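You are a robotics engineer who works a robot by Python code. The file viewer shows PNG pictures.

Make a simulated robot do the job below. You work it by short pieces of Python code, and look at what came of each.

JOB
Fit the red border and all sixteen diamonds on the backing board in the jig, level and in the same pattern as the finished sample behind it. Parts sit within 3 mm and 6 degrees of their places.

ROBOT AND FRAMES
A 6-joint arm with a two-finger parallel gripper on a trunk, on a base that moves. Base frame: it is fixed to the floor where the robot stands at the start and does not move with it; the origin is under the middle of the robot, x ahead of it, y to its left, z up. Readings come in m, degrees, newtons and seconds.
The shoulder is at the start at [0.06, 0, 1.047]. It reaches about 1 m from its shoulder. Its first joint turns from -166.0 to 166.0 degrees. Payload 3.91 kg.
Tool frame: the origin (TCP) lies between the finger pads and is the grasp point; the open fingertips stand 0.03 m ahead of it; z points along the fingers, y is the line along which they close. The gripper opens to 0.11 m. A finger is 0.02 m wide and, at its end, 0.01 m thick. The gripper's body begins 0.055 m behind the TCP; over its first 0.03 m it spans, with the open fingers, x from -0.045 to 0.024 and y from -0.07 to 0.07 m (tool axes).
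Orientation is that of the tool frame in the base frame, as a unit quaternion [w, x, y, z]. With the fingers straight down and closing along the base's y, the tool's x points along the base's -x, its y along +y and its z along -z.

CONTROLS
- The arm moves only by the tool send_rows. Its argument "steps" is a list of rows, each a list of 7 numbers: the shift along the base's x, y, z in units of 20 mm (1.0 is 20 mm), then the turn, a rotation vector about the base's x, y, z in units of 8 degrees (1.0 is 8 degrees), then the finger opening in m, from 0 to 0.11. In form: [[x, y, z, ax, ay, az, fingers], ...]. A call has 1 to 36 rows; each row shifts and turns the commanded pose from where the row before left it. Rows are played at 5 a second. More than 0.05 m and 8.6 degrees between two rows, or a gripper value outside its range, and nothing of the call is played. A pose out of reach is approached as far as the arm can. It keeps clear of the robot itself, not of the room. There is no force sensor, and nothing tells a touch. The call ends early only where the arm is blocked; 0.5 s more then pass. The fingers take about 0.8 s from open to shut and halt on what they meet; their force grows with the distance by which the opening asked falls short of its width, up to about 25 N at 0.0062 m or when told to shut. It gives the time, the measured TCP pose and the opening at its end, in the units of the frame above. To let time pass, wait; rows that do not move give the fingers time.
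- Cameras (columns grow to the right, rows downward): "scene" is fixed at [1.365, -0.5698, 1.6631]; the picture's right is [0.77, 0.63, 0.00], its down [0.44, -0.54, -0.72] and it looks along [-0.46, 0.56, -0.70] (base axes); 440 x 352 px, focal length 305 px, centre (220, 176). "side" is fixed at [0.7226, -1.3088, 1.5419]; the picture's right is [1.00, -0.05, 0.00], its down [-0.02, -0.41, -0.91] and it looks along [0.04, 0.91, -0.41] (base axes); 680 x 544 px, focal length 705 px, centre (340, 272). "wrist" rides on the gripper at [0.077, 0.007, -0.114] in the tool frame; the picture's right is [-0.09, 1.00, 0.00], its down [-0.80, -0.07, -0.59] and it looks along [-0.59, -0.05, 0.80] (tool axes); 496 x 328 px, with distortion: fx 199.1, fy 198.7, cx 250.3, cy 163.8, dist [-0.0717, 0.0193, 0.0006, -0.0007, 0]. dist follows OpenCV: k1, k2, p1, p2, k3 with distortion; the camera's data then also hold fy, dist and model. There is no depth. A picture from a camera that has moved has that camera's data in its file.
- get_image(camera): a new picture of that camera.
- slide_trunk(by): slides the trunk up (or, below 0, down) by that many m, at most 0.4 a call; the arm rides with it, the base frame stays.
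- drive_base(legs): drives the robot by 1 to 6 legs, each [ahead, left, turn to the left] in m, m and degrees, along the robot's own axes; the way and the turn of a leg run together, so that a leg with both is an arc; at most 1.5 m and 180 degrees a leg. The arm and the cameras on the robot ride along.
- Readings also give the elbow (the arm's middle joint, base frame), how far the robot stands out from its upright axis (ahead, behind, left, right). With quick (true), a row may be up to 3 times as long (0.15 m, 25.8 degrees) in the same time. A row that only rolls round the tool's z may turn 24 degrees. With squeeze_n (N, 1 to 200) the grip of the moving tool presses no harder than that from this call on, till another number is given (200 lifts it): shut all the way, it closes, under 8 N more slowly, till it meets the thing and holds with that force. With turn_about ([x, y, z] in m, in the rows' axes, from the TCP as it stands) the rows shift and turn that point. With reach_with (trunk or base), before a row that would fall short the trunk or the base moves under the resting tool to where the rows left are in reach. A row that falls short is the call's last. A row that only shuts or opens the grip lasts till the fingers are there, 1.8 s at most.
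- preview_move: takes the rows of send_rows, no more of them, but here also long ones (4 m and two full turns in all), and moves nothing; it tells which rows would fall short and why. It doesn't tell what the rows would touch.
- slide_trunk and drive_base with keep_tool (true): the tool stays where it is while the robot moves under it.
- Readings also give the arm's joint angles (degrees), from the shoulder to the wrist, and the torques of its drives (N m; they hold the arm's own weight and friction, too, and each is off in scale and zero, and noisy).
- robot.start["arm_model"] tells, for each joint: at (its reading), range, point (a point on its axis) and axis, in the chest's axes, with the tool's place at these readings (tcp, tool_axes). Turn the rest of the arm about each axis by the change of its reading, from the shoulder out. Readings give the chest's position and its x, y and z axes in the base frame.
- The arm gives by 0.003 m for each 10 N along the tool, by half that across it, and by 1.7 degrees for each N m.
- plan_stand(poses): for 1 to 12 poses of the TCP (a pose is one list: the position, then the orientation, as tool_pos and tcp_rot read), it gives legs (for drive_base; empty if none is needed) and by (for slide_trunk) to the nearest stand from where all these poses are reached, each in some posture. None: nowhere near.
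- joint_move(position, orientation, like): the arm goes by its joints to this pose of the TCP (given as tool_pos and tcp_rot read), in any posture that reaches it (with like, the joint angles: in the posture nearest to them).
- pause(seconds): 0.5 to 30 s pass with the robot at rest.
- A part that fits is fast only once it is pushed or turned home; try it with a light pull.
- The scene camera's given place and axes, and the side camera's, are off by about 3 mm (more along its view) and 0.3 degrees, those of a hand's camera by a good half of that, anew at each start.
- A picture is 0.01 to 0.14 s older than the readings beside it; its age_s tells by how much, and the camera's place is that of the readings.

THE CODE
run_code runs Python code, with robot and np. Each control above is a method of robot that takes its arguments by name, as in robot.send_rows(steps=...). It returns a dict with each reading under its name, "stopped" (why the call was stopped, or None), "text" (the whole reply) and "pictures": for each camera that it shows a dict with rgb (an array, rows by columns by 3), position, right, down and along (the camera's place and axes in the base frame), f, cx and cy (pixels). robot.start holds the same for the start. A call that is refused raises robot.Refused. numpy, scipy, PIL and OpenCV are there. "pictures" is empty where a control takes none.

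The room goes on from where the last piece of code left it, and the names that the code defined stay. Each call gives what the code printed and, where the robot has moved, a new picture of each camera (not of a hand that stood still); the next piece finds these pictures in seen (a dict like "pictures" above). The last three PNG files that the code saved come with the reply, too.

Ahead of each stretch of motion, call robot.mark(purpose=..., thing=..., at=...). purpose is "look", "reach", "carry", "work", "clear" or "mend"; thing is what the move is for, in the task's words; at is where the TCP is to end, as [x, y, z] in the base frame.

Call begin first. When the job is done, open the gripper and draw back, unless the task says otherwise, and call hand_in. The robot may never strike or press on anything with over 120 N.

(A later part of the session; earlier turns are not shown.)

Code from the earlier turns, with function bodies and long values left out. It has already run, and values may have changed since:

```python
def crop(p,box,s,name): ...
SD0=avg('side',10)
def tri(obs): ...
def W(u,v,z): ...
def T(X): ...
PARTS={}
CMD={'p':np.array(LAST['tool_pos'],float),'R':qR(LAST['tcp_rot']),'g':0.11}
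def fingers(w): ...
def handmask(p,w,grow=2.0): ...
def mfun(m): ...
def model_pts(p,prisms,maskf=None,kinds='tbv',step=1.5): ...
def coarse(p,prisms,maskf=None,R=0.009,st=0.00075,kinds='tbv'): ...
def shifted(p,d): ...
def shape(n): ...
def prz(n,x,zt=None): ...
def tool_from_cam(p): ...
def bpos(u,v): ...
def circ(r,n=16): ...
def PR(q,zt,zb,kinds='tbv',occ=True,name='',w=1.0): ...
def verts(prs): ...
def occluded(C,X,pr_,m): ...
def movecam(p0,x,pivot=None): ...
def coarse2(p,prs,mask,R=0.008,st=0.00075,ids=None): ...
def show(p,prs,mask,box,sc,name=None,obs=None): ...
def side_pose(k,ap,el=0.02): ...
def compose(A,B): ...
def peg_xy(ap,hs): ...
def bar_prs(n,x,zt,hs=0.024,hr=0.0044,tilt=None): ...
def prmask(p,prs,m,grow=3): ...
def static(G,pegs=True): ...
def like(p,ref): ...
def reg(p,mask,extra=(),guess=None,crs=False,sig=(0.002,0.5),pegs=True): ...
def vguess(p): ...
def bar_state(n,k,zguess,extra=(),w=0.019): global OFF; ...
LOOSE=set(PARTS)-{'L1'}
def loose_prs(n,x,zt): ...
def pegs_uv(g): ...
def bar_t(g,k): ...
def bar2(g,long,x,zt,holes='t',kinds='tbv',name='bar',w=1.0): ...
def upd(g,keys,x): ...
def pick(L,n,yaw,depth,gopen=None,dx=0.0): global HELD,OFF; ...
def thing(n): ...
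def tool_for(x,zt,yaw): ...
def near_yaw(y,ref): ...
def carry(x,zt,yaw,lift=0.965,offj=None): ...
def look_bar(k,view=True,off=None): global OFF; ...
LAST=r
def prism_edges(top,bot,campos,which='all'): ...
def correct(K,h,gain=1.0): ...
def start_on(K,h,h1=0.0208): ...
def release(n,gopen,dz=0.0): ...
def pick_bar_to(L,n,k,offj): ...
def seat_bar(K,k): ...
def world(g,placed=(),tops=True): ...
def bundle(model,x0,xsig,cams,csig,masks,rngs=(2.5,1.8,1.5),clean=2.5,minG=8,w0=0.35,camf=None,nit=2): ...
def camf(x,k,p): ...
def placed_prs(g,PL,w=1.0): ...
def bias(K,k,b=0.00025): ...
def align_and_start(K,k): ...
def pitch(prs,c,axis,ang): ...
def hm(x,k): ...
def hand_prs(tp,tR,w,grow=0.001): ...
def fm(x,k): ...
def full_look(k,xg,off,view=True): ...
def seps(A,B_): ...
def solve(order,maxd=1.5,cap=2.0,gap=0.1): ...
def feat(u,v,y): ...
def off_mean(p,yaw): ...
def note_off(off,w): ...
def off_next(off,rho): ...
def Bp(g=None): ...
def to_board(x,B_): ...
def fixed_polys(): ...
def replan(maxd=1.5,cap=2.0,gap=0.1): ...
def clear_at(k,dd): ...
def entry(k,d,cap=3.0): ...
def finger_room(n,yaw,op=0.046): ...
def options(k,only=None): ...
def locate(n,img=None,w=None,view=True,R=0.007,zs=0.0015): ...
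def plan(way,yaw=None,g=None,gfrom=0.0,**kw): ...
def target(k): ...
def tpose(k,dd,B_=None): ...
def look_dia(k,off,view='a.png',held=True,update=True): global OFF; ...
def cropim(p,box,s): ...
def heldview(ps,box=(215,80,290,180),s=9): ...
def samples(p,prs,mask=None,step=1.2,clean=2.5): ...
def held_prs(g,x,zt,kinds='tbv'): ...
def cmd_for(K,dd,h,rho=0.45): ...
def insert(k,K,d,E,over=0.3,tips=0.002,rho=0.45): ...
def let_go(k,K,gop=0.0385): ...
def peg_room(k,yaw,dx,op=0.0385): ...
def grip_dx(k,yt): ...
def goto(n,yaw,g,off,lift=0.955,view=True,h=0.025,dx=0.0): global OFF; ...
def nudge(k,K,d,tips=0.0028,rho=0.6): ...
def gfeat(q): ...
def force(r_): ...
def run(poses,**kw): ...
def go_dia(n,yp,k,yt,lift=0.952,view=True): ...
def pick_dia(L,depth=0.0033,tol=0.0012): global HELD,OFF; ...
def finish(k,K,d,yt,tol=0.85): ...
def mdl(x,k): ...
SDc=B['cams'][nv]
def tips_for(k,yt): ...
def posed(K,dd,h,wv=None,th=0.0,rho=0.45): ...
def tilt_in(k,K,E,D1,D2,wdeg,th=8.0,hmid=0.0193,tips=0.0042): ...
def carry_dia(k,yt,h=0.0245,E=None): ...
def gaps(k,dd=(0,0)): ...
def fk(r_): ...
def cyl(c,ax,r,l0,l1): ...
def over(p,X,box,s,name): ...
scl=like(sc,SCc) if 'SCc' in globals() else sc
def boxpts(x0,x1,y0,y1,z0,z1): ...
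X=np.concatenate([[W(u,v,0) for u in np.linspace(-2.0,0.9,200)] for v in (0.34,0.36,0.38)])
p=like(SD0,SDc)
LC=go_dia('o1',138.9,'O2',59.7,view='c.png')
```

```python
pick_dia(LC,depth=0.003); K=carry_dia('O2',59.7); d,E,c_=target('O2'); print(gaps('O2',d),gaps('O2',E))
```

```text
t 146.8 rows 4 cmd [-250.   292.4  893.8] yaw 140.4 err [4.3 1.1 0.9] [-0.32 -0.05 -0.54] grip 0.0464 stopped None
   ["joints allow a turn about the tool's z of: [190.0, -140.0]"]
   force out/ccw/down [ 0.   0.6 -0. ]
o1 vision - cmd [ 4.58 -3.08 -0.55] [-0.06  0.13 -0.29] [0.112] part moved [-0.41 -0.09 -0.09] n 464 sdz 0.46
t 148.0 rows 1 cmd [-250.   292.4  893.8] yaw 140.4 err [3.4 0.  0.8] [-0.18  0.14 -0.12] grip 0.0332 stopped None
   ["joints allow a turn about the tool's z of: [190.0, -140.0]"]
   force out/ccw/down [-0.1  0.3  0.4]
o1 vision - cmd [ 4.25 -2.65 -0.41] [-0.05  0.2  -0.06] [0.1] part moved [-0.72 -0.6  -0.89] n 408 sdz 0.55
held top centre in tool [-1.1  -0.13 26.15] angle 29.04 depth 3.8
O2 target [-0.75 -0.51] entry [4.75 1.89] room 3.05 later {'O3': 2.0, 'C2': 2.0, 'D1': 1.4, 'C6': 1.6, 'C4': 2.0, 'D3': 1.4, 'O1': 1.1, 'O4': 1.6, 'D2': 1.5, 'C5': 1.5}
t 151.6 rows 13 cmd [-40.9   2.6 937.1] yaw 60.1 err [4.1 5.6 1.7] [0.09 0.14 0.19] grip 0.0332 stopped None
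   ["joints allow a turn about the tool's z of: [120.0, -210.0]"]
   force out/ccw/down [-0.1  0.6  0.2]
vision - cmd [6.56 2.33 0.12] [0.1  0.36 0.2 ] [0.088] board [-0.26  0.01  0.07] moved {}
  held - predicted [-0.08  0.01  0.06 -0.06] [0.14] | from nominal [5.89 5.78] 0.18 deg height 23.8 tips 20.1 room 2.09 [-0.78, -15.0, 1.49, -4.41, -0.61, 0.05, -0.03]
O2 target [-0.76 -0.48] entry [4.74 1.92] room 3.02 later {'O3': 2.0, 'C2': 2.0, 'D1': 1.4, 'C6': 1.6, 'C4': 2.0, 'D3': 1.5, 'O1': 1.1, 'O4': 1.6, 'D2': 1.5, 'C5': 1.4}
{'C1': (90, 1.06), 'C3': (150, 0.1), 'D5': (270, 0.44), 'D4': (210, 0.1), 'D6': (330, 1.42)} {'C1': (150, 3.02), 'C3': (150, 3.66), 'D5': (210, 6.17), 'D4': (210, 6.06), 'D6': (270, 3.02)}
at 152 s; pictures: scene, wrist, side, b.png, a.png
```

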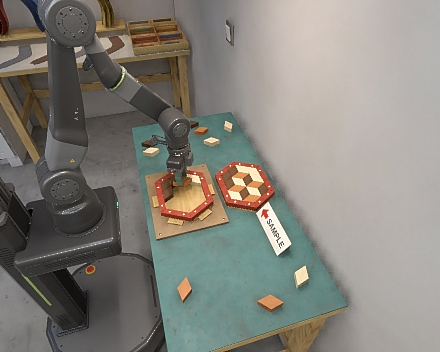

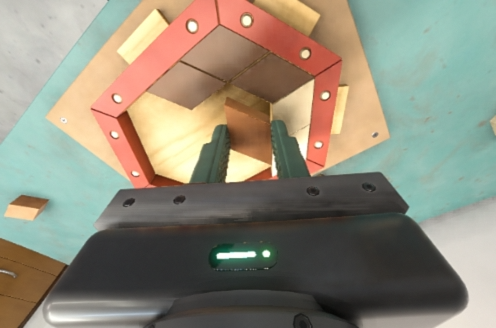

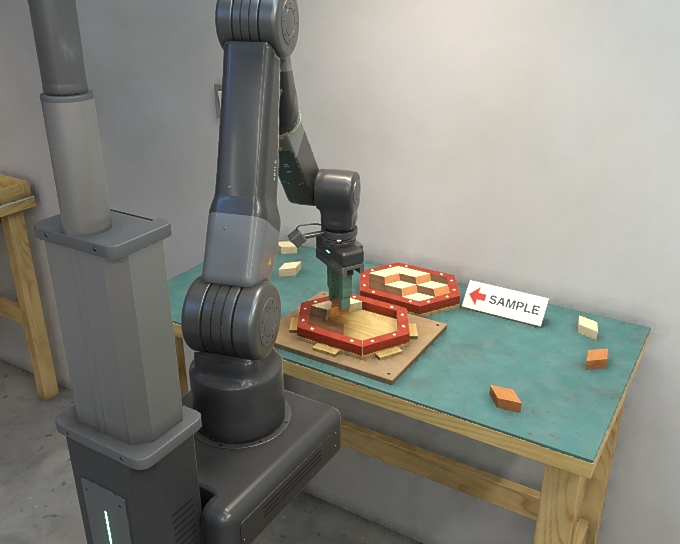

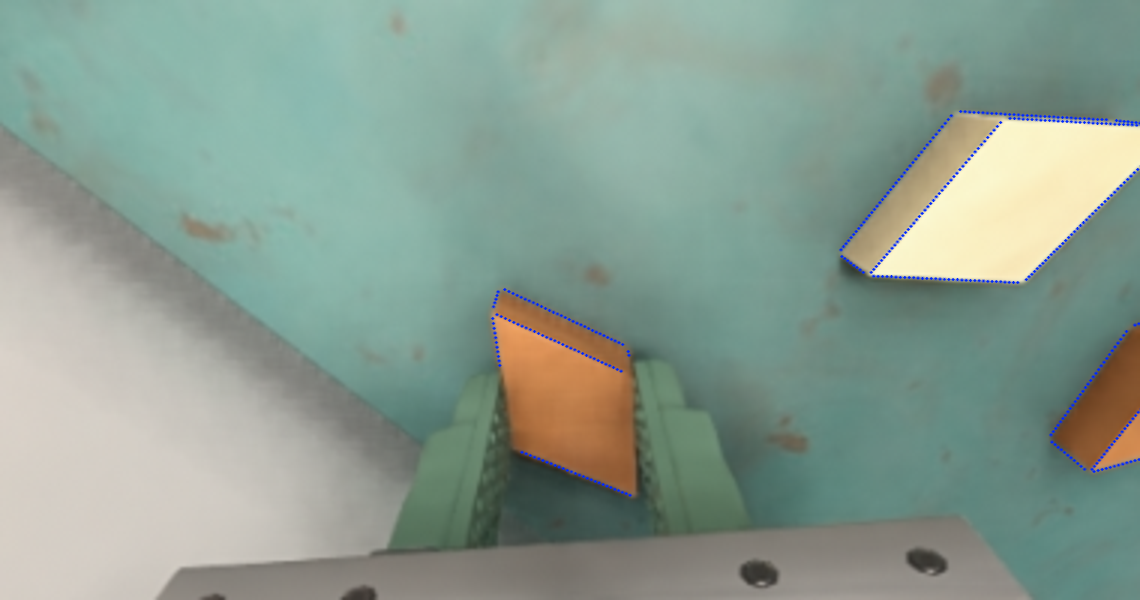

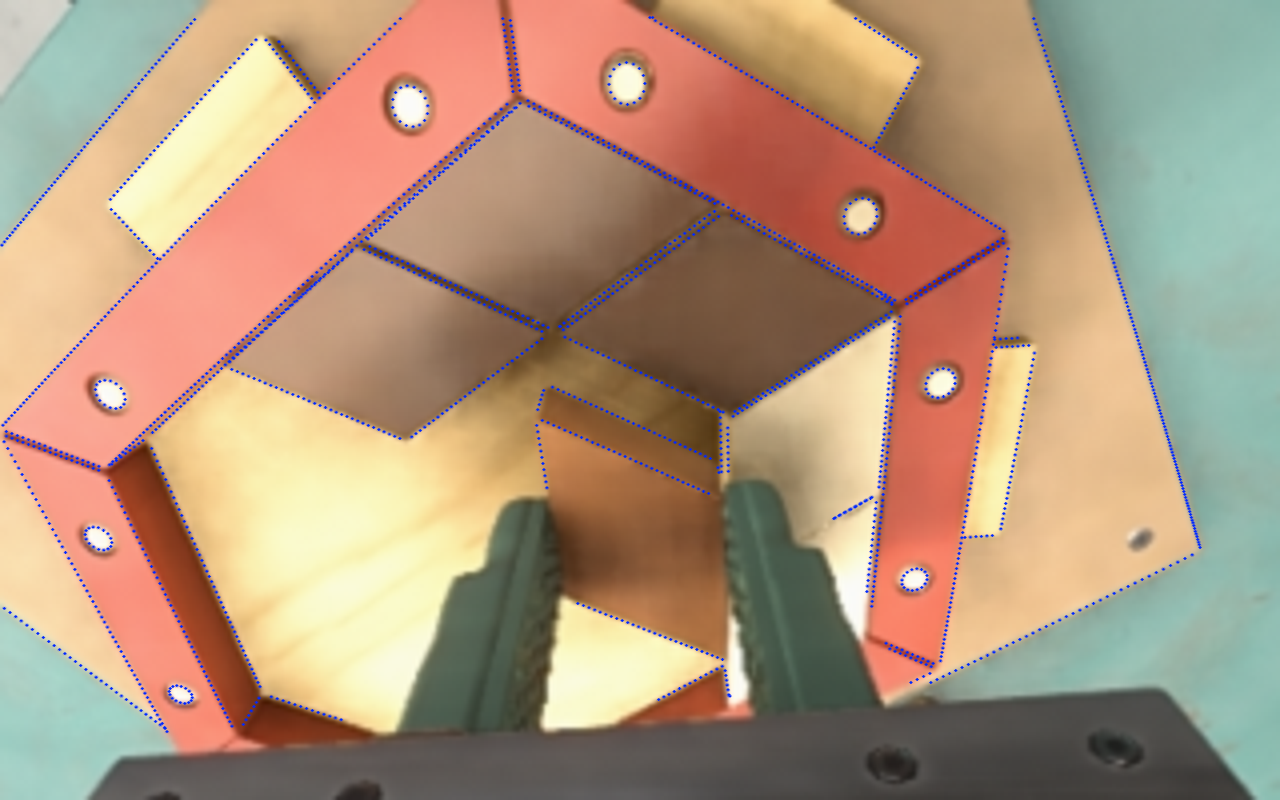

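```python
d=np.array([-0.7,-0.3]); K=insert('O2',K,d,E,over=0.4,tips=tips_for('O2',59.7)); K2=finish('O2',K,d,59.7)
```

```text
t 153.0 rows 5 cmd [-47.2  -1.6 920.9] yaw 59.9 err [0.7 2.4 2.3] [ 0.22  0.05 -0.21] grip 0.0332 stopped None
   ["joints allow a turn about the tool's z of: [120.0, -220.0]"]
   force out/ccw/down [ 0.  -0.1  0.7]
vision - cmd [5.93 0.03 0.06] [ 0.11  0.34 -0.07] [0.093] board [-0.11 -0.03  0.01] moved {}
  held - predicted [-0.02 -0.08  0.07 -0.06] [0.126] | from nominal [-1.05 -0.79] -0.23 deg height 7.6 tips 3.8 room -0.31 [-0.53, -15.21, 1.42, -3.73, -0.4, 0.03, -0.11]
t 153.8 rows 1 cmd [-47.2  -1.6 920.9] yaw 59.9 err [0.9 2.3 2.4] [ 0.09  0.14 -0.21] grip 0.0383 stopped None
   ["joints allow a turn about the tool's z of: [120.0, -220.0]"]
   force out/ccw/down [-0.1  0.2 -0.1]
vision - cmd [ 6.1  -0.04  0.13] [ 0.07  0.32 -0.07] [0.096] board [-0.07 -0.04  0.01] moved {'O2': [1.0, 0.2, 0.1]}
O2 lies at [-0.08 -0.61 -0.11]
at 154 s; pictures: scene, wrist, side, a.png, b.png
```

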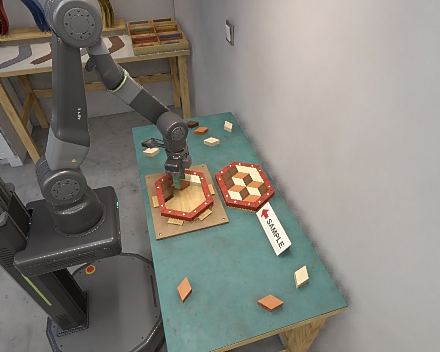

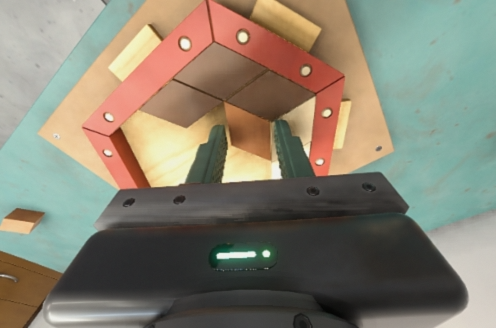

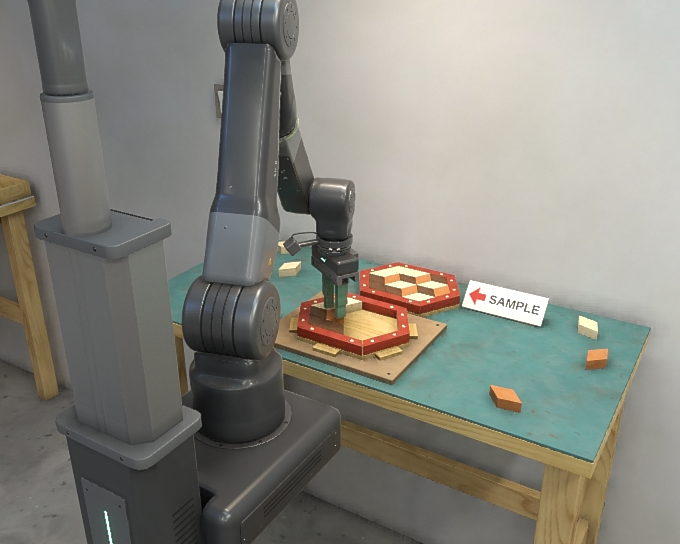

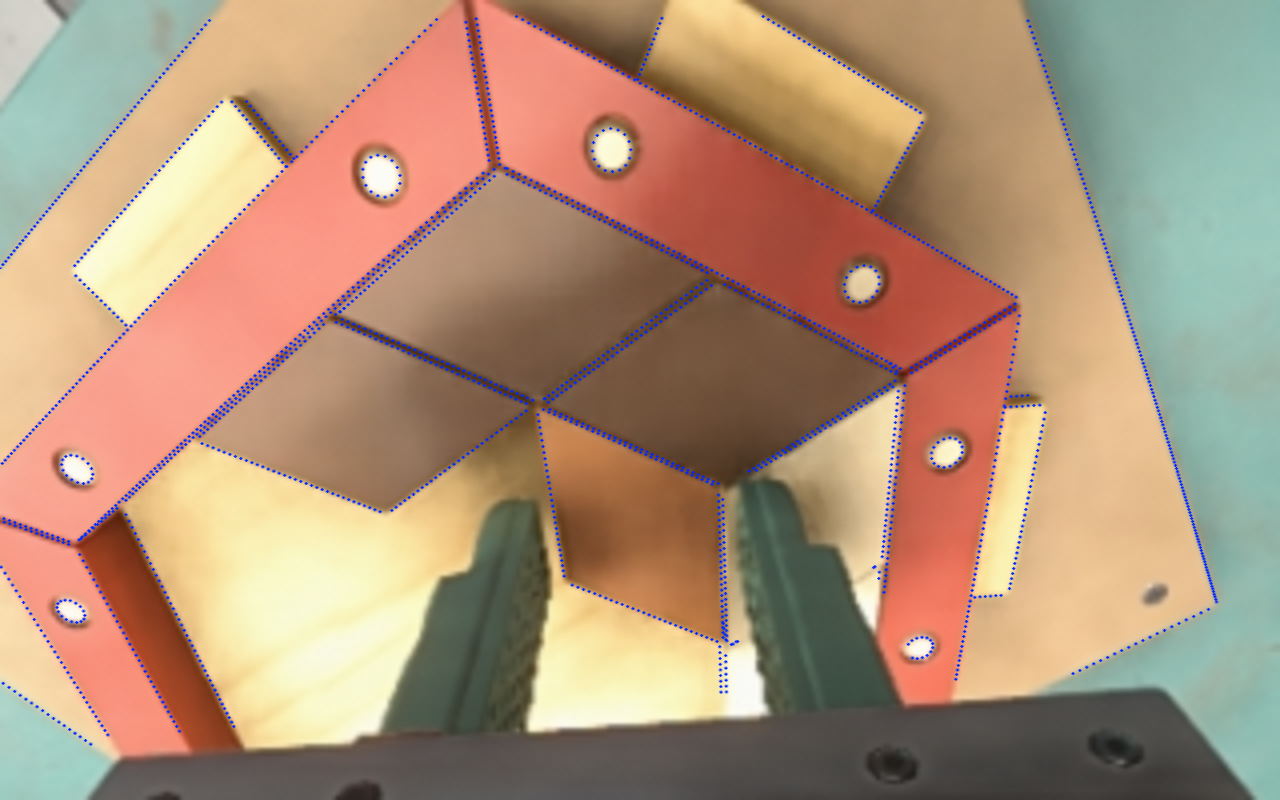

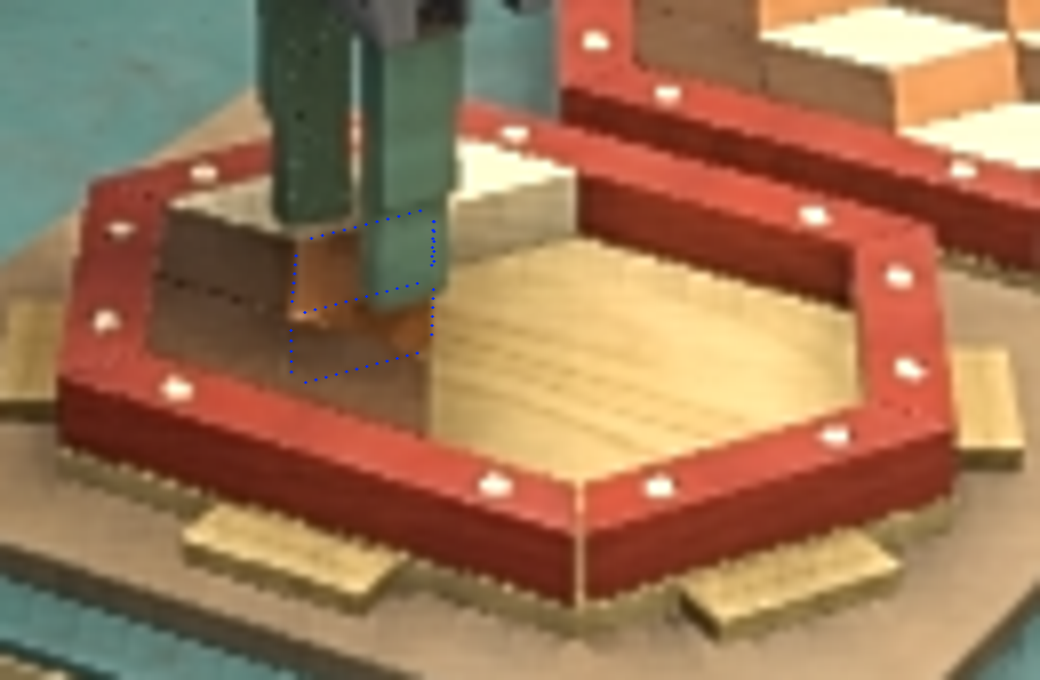

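```python
for k in ['O3','C2','D1','C6']: print(k,[tuple(float(x) if not isinstance(x,str) else x for x in o) for o in options(k)])
print({n:(np.array(PARTS[n][:3])*[1000,1000,57.3]).round(1) for n in LOOSE})
```

```text
O3 [(146.0, 'o2', 65.9, 59.7, 23.3), (146.0, 'o2', 125.9, 119.7, 19.1), (146.0, 'o3', 128.0, 59.7, 147.0), (146.0, 'o4', 40.0, 59.7, 54.7), (146.0, 'o4', 100.0, 119.7, 83.2), (188.0, 'o3', 8.0, 119.7, 128.0), (204.0, 'o3', 188.0, 119.7, 128.0)]
C2 [(146.0, 'c1', 33.2, 59.7, 47.2), (146.0, 'c2', 105.6, 59.7, 39.8), (146.0, 'c4', 122.1, 59.7, 8.4), (158.0, 'c2', 45.6, -0.3, 52.8), (158.0, 'c4', 62.1, -0.3, 7.5), (164.0, 'c6', 103.4, 179.7, 84.3), (181.0, 'c1', 153.2, 179.7, 51.7), (192.0, 'c6', 103.4, -0.3, 84.3), (206.0, 'c4', 62.1, 179.7, 7.5), (213.0, 'c6', 163.4, 59.7, 72.9), (222.0, 'c2', 45.6, 179.7, 52.8), (265.0, 'c1', 153.2, -0.3, 51.7)]
D1 [(146.0, 'd1', 51.8, 119.7, 34.1), (146.0, 'd2', 56.8, 119.7, 43.0), (146.0, 'd5', 54.4, 119.7, 10.2), (158.0, 'd1', 111.8, 179.7, 18.8), (158.0, 'd2', 116.8, 179.7, 55.2), (158.0, 'd5', 114.4, 179.7, 6.1), (200.0, 'd1', 111.8, -0.3, 18.8), (203.0, 'd5', 114.4, -0.3, 6.1), (205.0, 'd2', 116.8, -0.3, 55.2)]
C6 [(146.0, 'c1', 33.2, 59.7, 47.2), (146.0, 'c2', 105.6, 59.7, 39.8), (146.0, 'c4', 122.1, 59.7, 8.4), (158.0, 'c2', 45.6, -0.3, 52.8), (158.0, 'c4', 62.1, -0.3, 7.5), (164.0, 'c6', 103.4, 179.7, 84.3), (181.0, 'c1', 153.2, 179.7, 51.7), (192.0, 'c6', 103.4, -0.3, 84.3), (206.0, 'c4', 62.1, 179.7, 7.5), (213.0, 'c6', 163.4, 59.7, 72.9), (222.0, 'c2', 45.6, 179.7, 52.8), (265.0, 'c1', 153.2, -0.3, 51.7)]
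{'d2': array([-348.7,   27.2,   86.8]), 'c1': array([-364.6,  285.2,    3.2]), 'o2': array([-367.6,  159.4,   95.9]), 'c2': array([-277.5,  181.1,   75.6]), 'c4': array([-285. ,  -76.1,   92.1]), 'c6': array([394. , 254.7, -46.6]), 'd1': array([-431.5,  127.8,   81.8]), 'o3': array([334.6, -69.3, -22. ]), 'o4': array([437.7, 138.6,  70. ]), 'd5': array([-343.6,  -76. ,   84.4])}
at 154 s; pictures: none, as the robot has not moved
```

```python
LC=go_dia('o3',128.0,'O3',59.7,view='c.png')
print(LC['x'],LC['F']['rms'])
```

```text
t 157.1 rows 12 cmd [329.8 -69.4 918.2] yaw 128.0 err [ 3.7 -0.8 -1.9] [-0.01  0.16 -0.22] grip 0.0463 stopped None
   ["joints allow a turn about the tool's z of: [250.0, -90.0]"]
   force out/ccw/down [-0.1  0.4 -0.7]
o3 vision - cmd [ 6.08 -2.05 -2.61] [-0.26  0.08 -0.25] [0.074] part moved [ 0.4  -0.71  0.72] n 215 sdz 0.66
[ 0.33500605 -0.0699918  -0.3709943 ] [0.074]
at 157 s; pictures: scene, wrist, side, c.png
```

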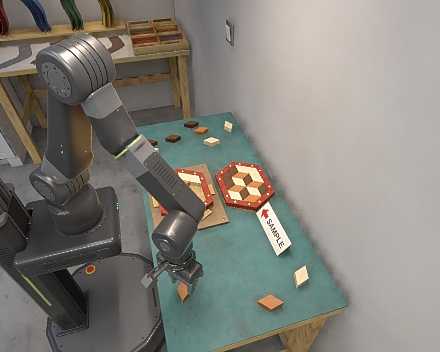

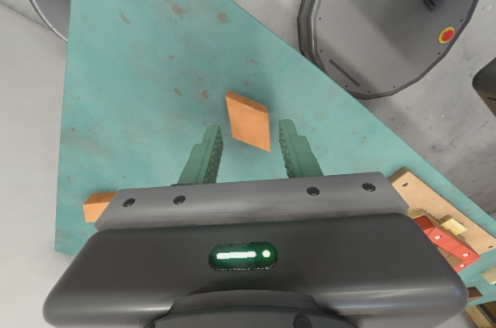

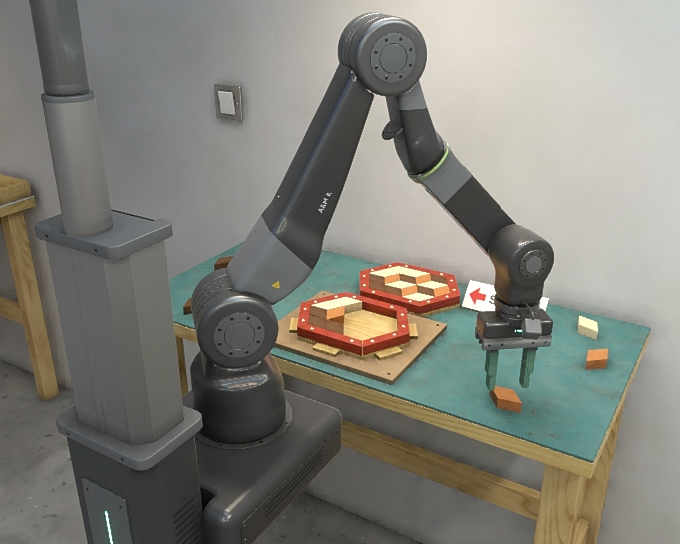

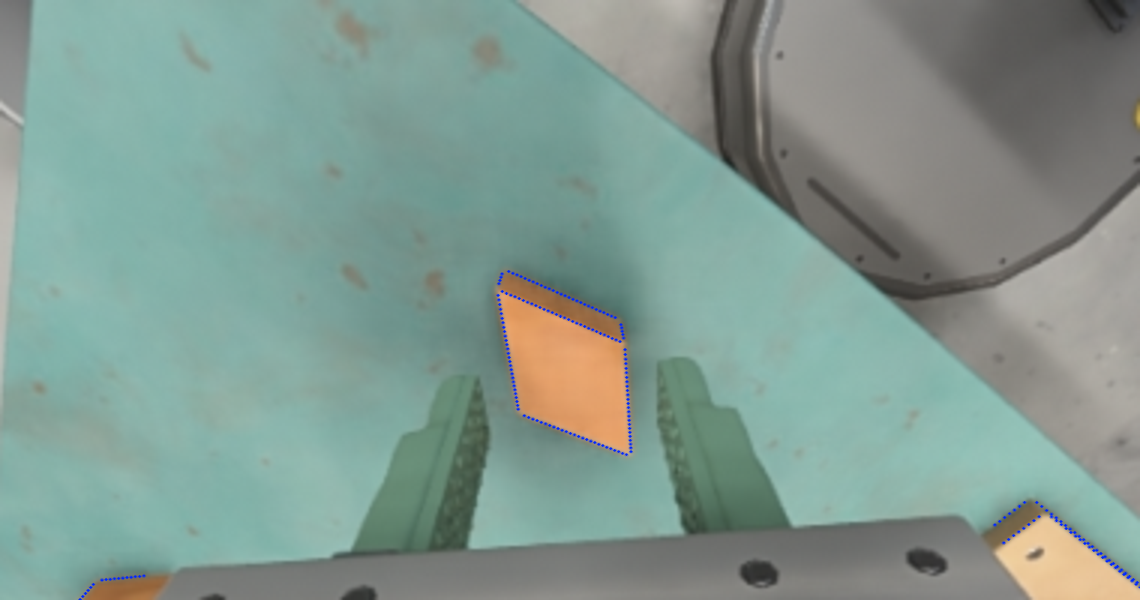

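```python
pick_dia(LC,depth=0.003); K=carry_dia('O3',59.7); d,E,c_=target('O3'); print(gaps('O3',d),gaps('O3',E),tips_for('O3',59.7))
```

```text
t 158.3 rows 4 cmd [329.6 -69.  895. ] yaw 129.0 err [1.8 1.8 0.8] [-0.09  0.24 -0.23] grip 0.0463 stopped None
   ["joints allow a turn about the tool's z of: [250.0, -90.0]"]
   force out/ccw/down [0.3 0.7 0.3]
o3 vision - cmd [ 3.95  0.51 -0.3 ] [-0.18  0.2  -0.23] [0.102] part moved [ 0.11 -0.19 -0.14] n 235 sdz 0.48
t 159.2 rows 1 cmd [329.6 -69.  895. ] yaw 129.0 err [2.3 1.5 1.2] [-0.02  0.32 -0.23] grip 0.0333 stopped None
   ["joints allow a turn about the tool's z of: [250.0, -90.0]"]
   force out/ccw/down [ 0.1  0.1 -0.3]
o3 vision - cmd [ 4.51  0.35 -0.47] [-0.23  0.21 -0.23] [0.102] part moved [ 0.05 -0.22 -0.22] n 171 sdz 0.64
held top centre in tool [ 1.8   0.05 27.35] angle 29.77 depth 2.6
O3 target [0.88 0.06] entry [-2.52  0.06] room 3.04 later {'C2': 2.0, 'D1': 1.4, 'C6': 1.1, 'C4': 2.0, 'D3': 1.5, 'O1': 1.1, 'O4': 1.6, 'D2': 1.4, 'C5': 1.3}
t 162.7 rows 12 cmd [ 73.1   2.1 938.4] yaw 59.7 err [2.6 3.9 0.9] [-0.14  0.09 -0.07] grip 0.0333 stopped None
   ["joints allow a turn about the tool's z of: [140.0, -200.0]"]
   force out/ccw/down [ 0.1 -0.8  1.5]
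vision - cmd [ 6.28  0.86 -0.68] [-0.02  0.08 -0.11] [0.081] board [ 0.08 -0.06 -0.06] moved {'D6': [-0.7, 0.2, -0.2]}
  held - predicted [0.13 0.01 0.08 0.01] [0.207] | from nominal [-1.71  2.01] 0.03 deg height 23.2 tips 20.6 room 1.36 [-0.29, -15.09, 1.48, -4.03, -0.57, 0.0, -0.09]
O3 target [0.85 0.1 ] entry [-2.55  0.1 ] room 3.04 later {'C2': 2.0, 'D1': 1.4, 'C6': 1.3, 'C4': 2.0, 'D3': 1.3, 'O1': 1.3, 'O4': 1.7, 'D2': 1.4, 'C5': 1.3}
{'NE': (30, 0.1), 'SE': (330, 0.1)} {'NE': (30, 3.04), 'SE': (330, 3.04)} 0.0047
at 163 s; pictures: scene, wrist, side, b.png, a.png
```

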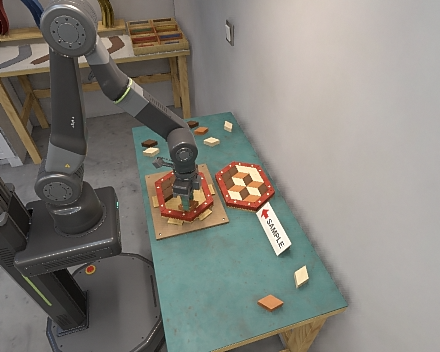

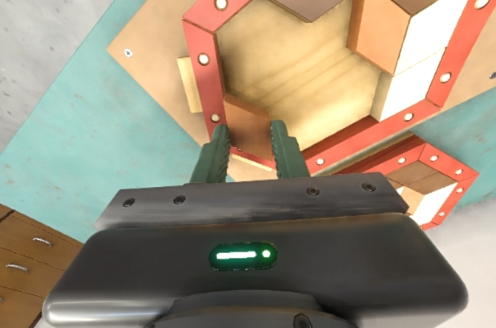

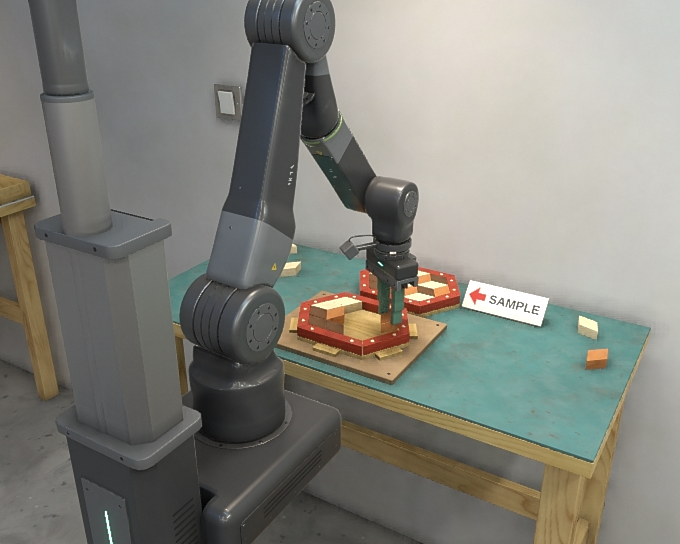

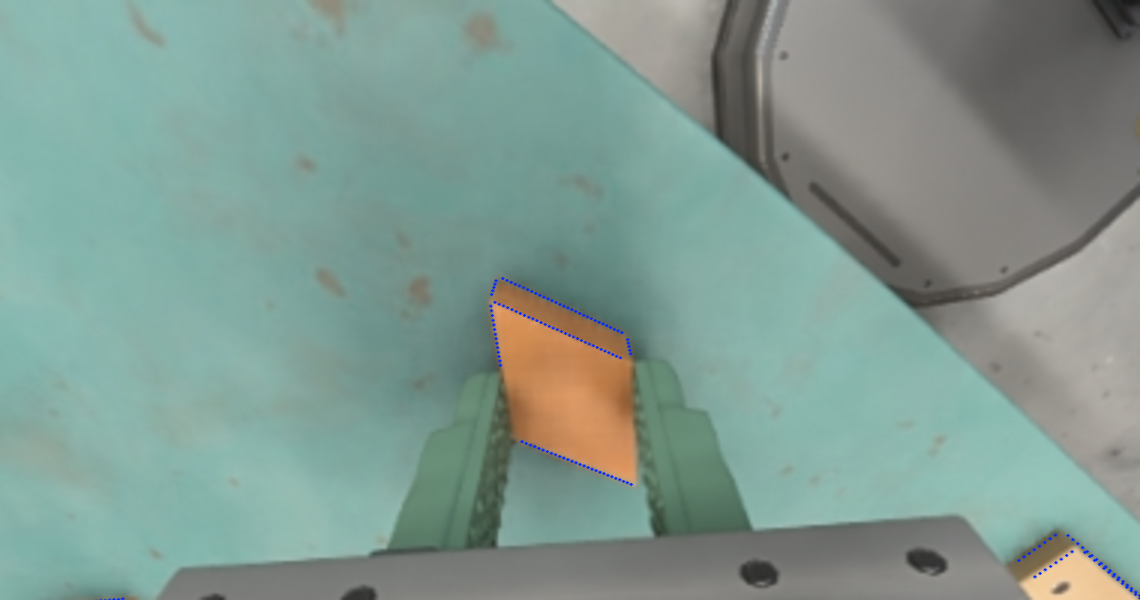

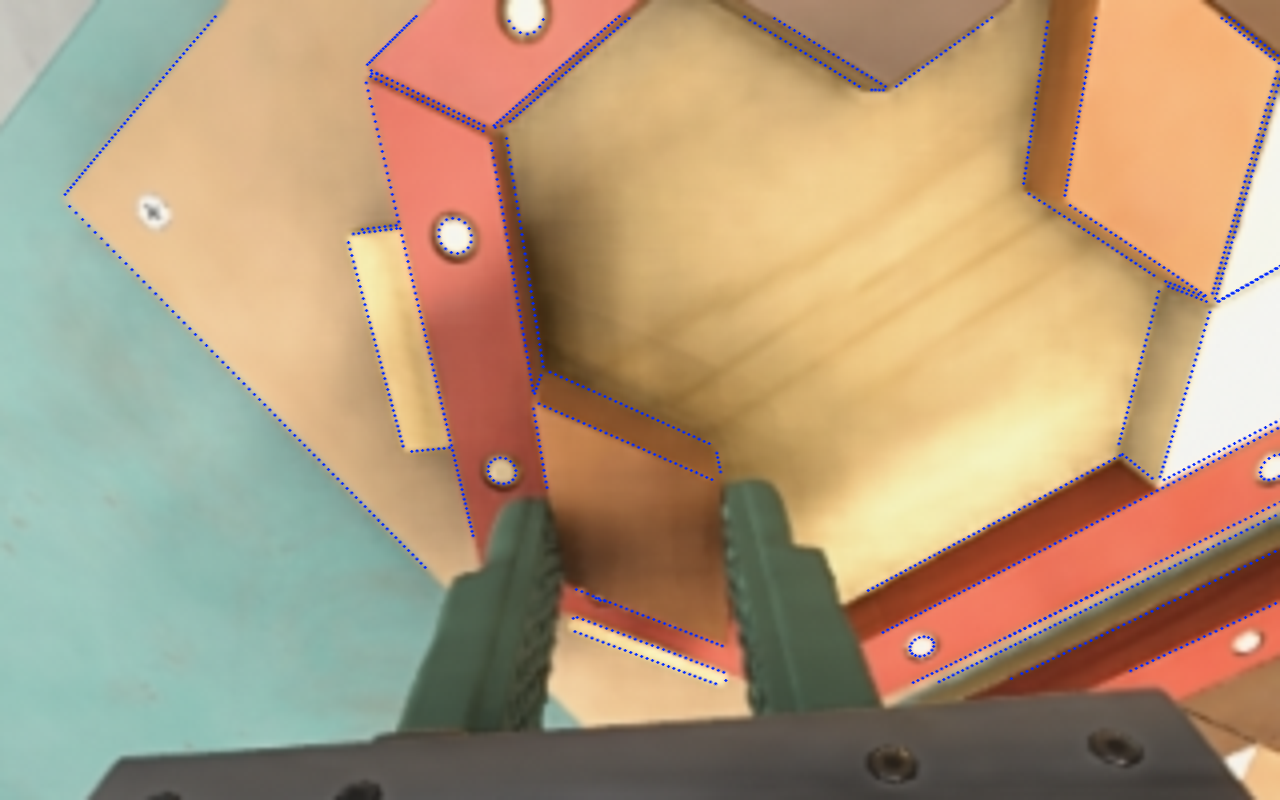

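```python
K=insert('O3',K,d,E,over=0.6,tips=tips_for('O3',59.7)); K2=finish('O3',K,d,59.7)
```

```text
t 164.0 rows 5 cmd [ 76.7   1.2 921.9] yaw 59.7 err [1.  2.6 0.8] [ 0.17  0.27 -0.18] grip 0.0333 stopped None
   ["joints allow a turn about the tool's z of: [140.0, -200.0]"]
   force out/ccw/down [ 0.8 -3.   2.7]
vision - cmd [ 4.97 -0.9   0.7 ] [ 0.08  0.35 -0.08] [0.072] board [ 0.14  0.07 -0.05] moved {}
  held - predicted [ 0.18  0.05 -0.06  0.05] [0.11] | from nominal [ 0.4  -0.67] -0.10 deg height 8.1 tips 5.4 room 0.23 [0.52, -15.23, 1.4, -3.78, -1.26, -0.17, 0.04]
t 164.6 rows 1 cmd [ 77.1   2.1 921.2] yaw 59.7 err [0.8 1.2 1.1] [-0.08  0.33  0.07] grip 0.0333 stopped None
   ["joints allow a turn about the tool's z of: [140.0, -200.0]"]
   force out/ccw/down [ 1.4 -2.9  1.3]
vision - cmd [ 4.72 -1.29  0.14] [-0.02  0.23 -0.03] [0.079] board [ 0.28  0.32 -0.  ] moved {}
  held - predicted [ 0.17  0.04 -0.06  0.05] [0.125] | from nominal [ 0.33 -0.5 ] -0.07 deg height 6.9 tips 4.2 room 0.40 [0.48, -15.75, 1.36, -4.59, -1.03, -0.29, 0.0]
t 165.3 rows 1 cmd [ 77.1   2.1 921.2] yaw 59.7 err [4.1 1.7 0.3] [ 0.03  0.36 -0.18] grip 0.0383 stopped None
   ["joints allow a turn about the tool's z of: [140.0, -200.0]"]
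   force out/ccw/down [ 0.1  1.1 -0.3]
vision - cmd [ 7.16 -1.06 -0.42] [-0.08  0.26 -0.08] [0.078] board [0.11 0.22 0.01] moved {}
O3 lies at [ 0.31 -0.35  0.33]
at 165 s; pictures: scene, wrist, side, a.png, b.png
```

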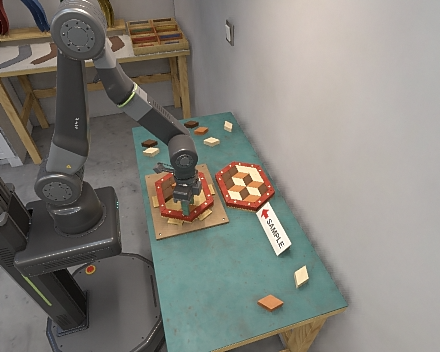

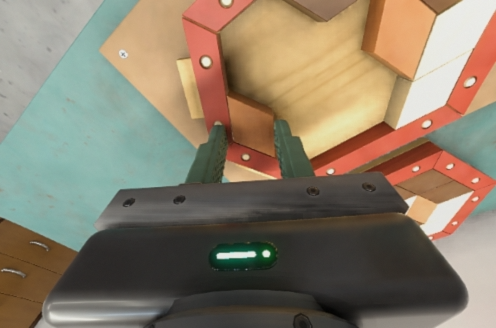

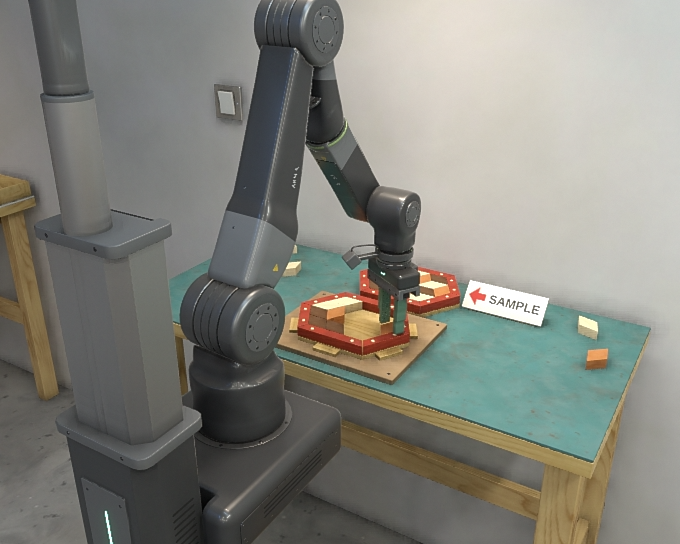

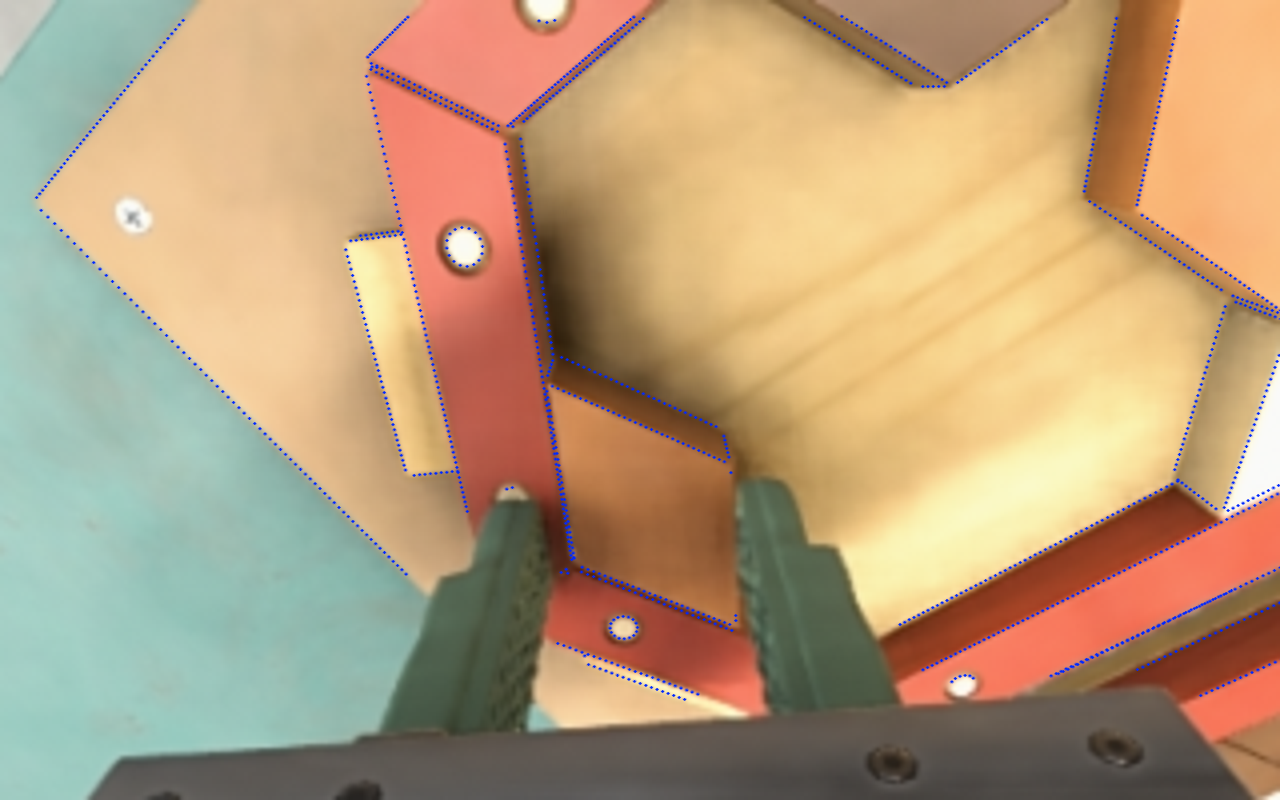

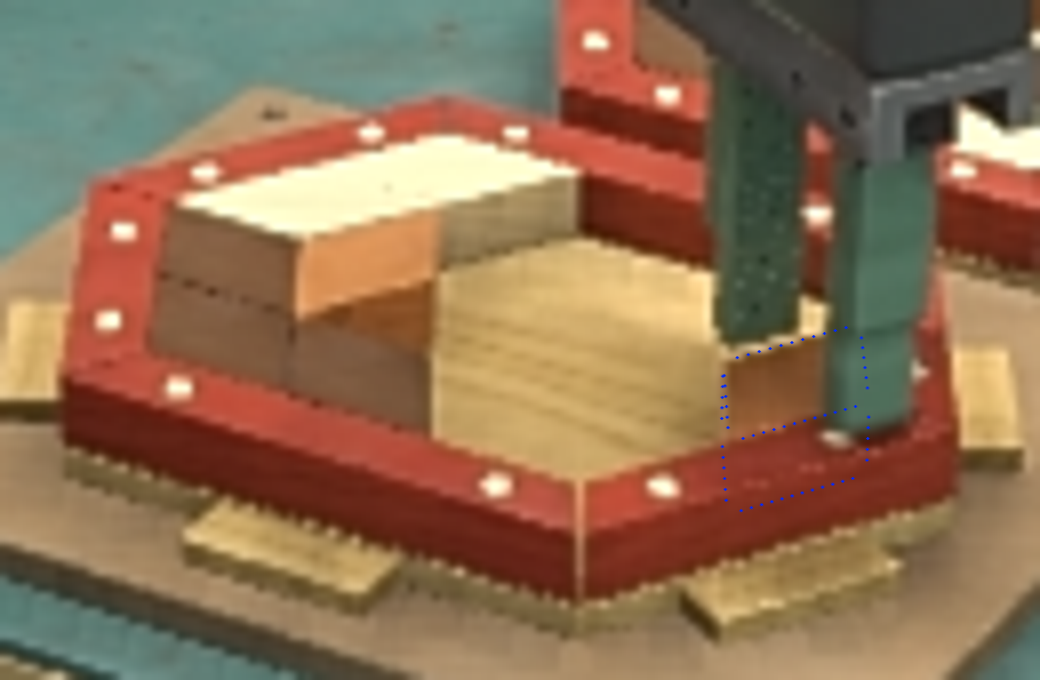

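```python
def finish(k,K,d,yt,tol=0.85):
    tp_=tips_for(k,yt)
    for i in range(2):
        f=force(LAST); err=np.linalg.norm(K['d']-d); touch=np.hypot(*f[:2])>2 and clear_at(k,K['d'])[0]<0.45
        if K['tips']>0.009 or f[2]>9: print('NOT IN'); return K
        if err<(1.15 if touch else tol) and K['tips']<tp_+0.0018: return let_go(k,K)
        if i==0: K=nudge(k,K,d+(d-K['d'])/max(err,1e-6)*0.2,tips=tp_)
    print('CHECK'); return K
LC=go_dia('c1',33.2,'C2',59.7,view='c.png')
print(LC['x'],LC['F']['rms'],T(CMD['p']+LC['off']))
```

```text
t 169.6 rows 16 cmd [-370.   287.1  918.1] yaw 33.2 err [-0.2  3.3 -0. ] [-0.34  0.23 -0.01] grip 0.0462 stopped None
   ["joints allow a turn about the tool's z of: [80.0, -260.0]"]
   force out/ccw/down [-0.4  0.7  0.5]
c1 vision - cmd [ 4.69  0.46 -0.66] [-0.32  0.18  0.02] [0.1] part moved [-0.77 -0.02  1.39] n 642 sdz 0.42
[-0.36536092  0.28515353  0.07993746] [0.1] [-0.36526218  0.28753854  0.91744587]
at 170 s; pictures: scene, wrist, side, c.png
```

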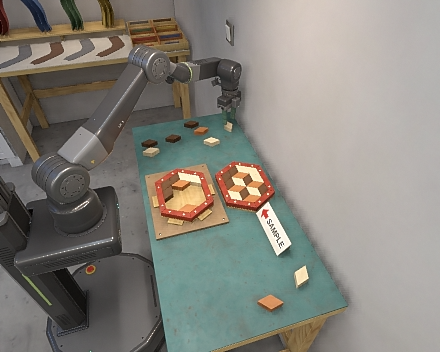

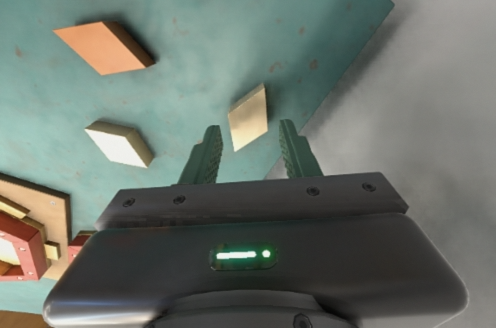

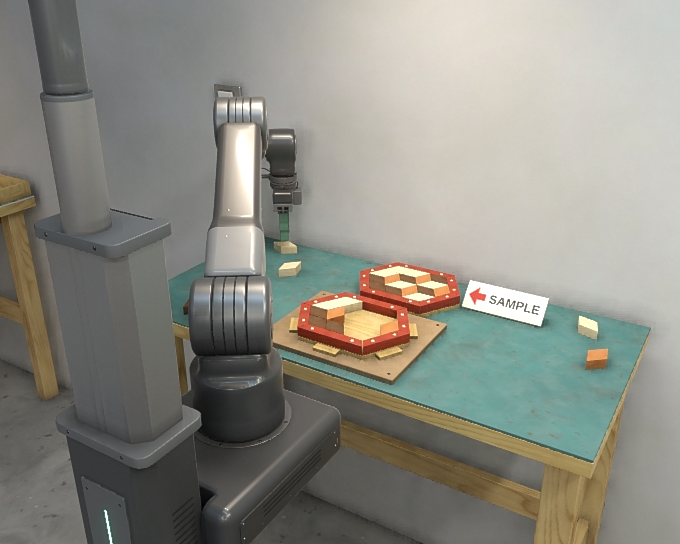

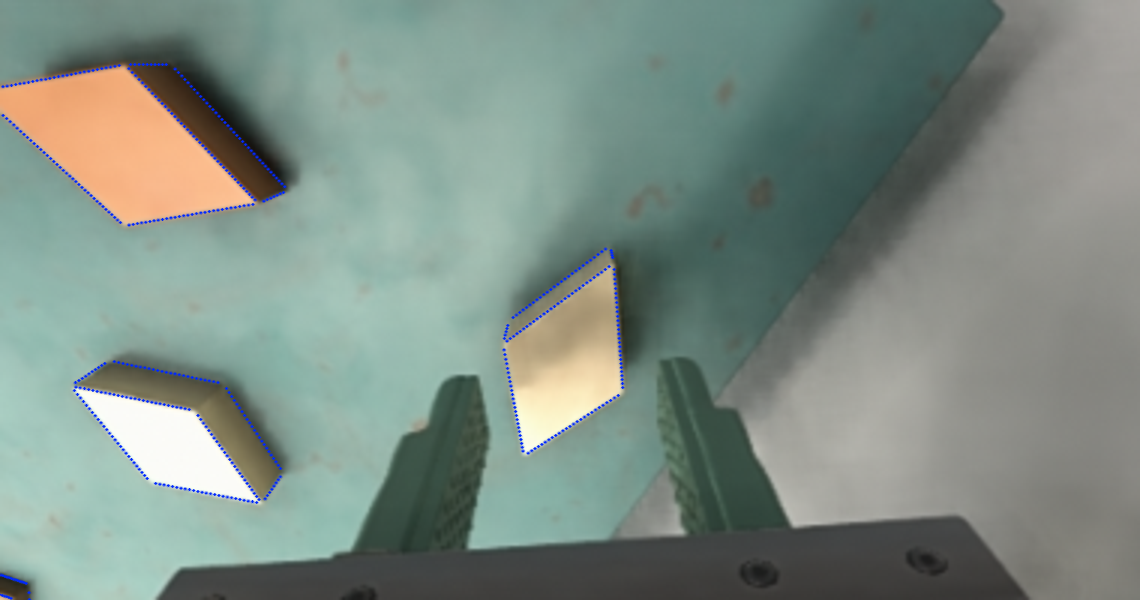

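```python
pick_dia(LC,depth=0.003); K=carry_dia('C2',59.7); d,E,c_=target('C2'); print(gaps('C2',d),gaps('C2',E),tips_for('C2',59.7))
```

```text
t 170.7 rows 4 cmd [-370.4  285.8  894. ] yaw 34.6 err [2.6 0.2 0.2] [-0.11 -0.34 -0.34] grip 0.0462 stopped None
   ["joints allow a turn about the tool's z of: [80.0, -260.0]"]
   force out/ccw/down [0.2 0.7 0.6]
c1 vision - cmd [ 5.24 -1.93 -1.38] [ 0.07  0.04 -0.31] [0.096] part moved [-0.47  0.41 -0.12] n 637 sdz 0.33
depth was 0.0045606497379444555
t 171.9 rows 2 cmd [-370.4  285.8  895.1] yaw 34.6 err [3.1 0.9 0.1] [ 0.12 -0.34  0.  ] grip 0.0333 stopped None
   ["joints allow a turn about the tool's z of: [80.0, -260.0]"]
   force out/ccw/down [0.4 0.8 1.2]
c1 vision - cmd [ 6.65 -1.27 -1.7 ] [-0.07  0.15  0.04] [0.089] part moved [ 0.58 -0.91  0.51] n 591 sdz 0.35
held top centre in tool [ 0.97  0.34 26.22] angle -29.51 depth 3.8
C2 target [0.63 0.59] entry [ 3.13 -2.31] room 3.03 later {'D1': 1.2, 'C6': 1.5, 'C4': 2.0, 'D3': 1.5, 'O1': 1.1, 'O4': 1.5, 'D2': 1.5, 'C5': 1.3}
t 175.8 rows 14 cmd [-11.   51.7 937.4] yaw 59.3 err [ 5.2  2.7 -0.1] [ 0.14 -0.09 -0.38] grip 0.0333 stopped None
   ["joints allow a turn about the tool's z of: [130.0, -210.0]"]
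   force out/ccw/down [0.1 1.  1.5]
vision - cmd [ 9.92 -0.11 -0.51] [ 0.24  0.15 -0.29] [0.097] board [0.04 0.17 0.05] moved {'D6': [1.1, -0.7, 0.3]}
  held - predicted [ 0.34  0.24 -0.21  0.14] [0.06] | from nominal [ 7.81 -1.17] -0.55 deg height 23.6 tips 19.7 room 1.91 [-0.94, -16.82, 1.29, -4.23, -0.52, -0.01, -0.01]
C2 target [0.49 0.47] entry [ 3.19 -2.33] room 3.04 later {'D1': 1.1, 'C6': 1.3, 'C4': 2.0, 'D3': 1.6, 'O1': 1.1, 'O4': 1.3, 'D2': 1.5, 'C5': 1.4}
{'N': (90, 0.26), 'C1': (150, 0.1), 'C3': (210, 1.58), 'O2': (270, 2.22)} {'N': (90, 3.06), 'C1': (150, 3.84), 'C3': (150, 4.62), 'O2': (210, 3.04)} 0.0042
at 176 s; pictures: scene, wrist, side, b.png, a.png
```

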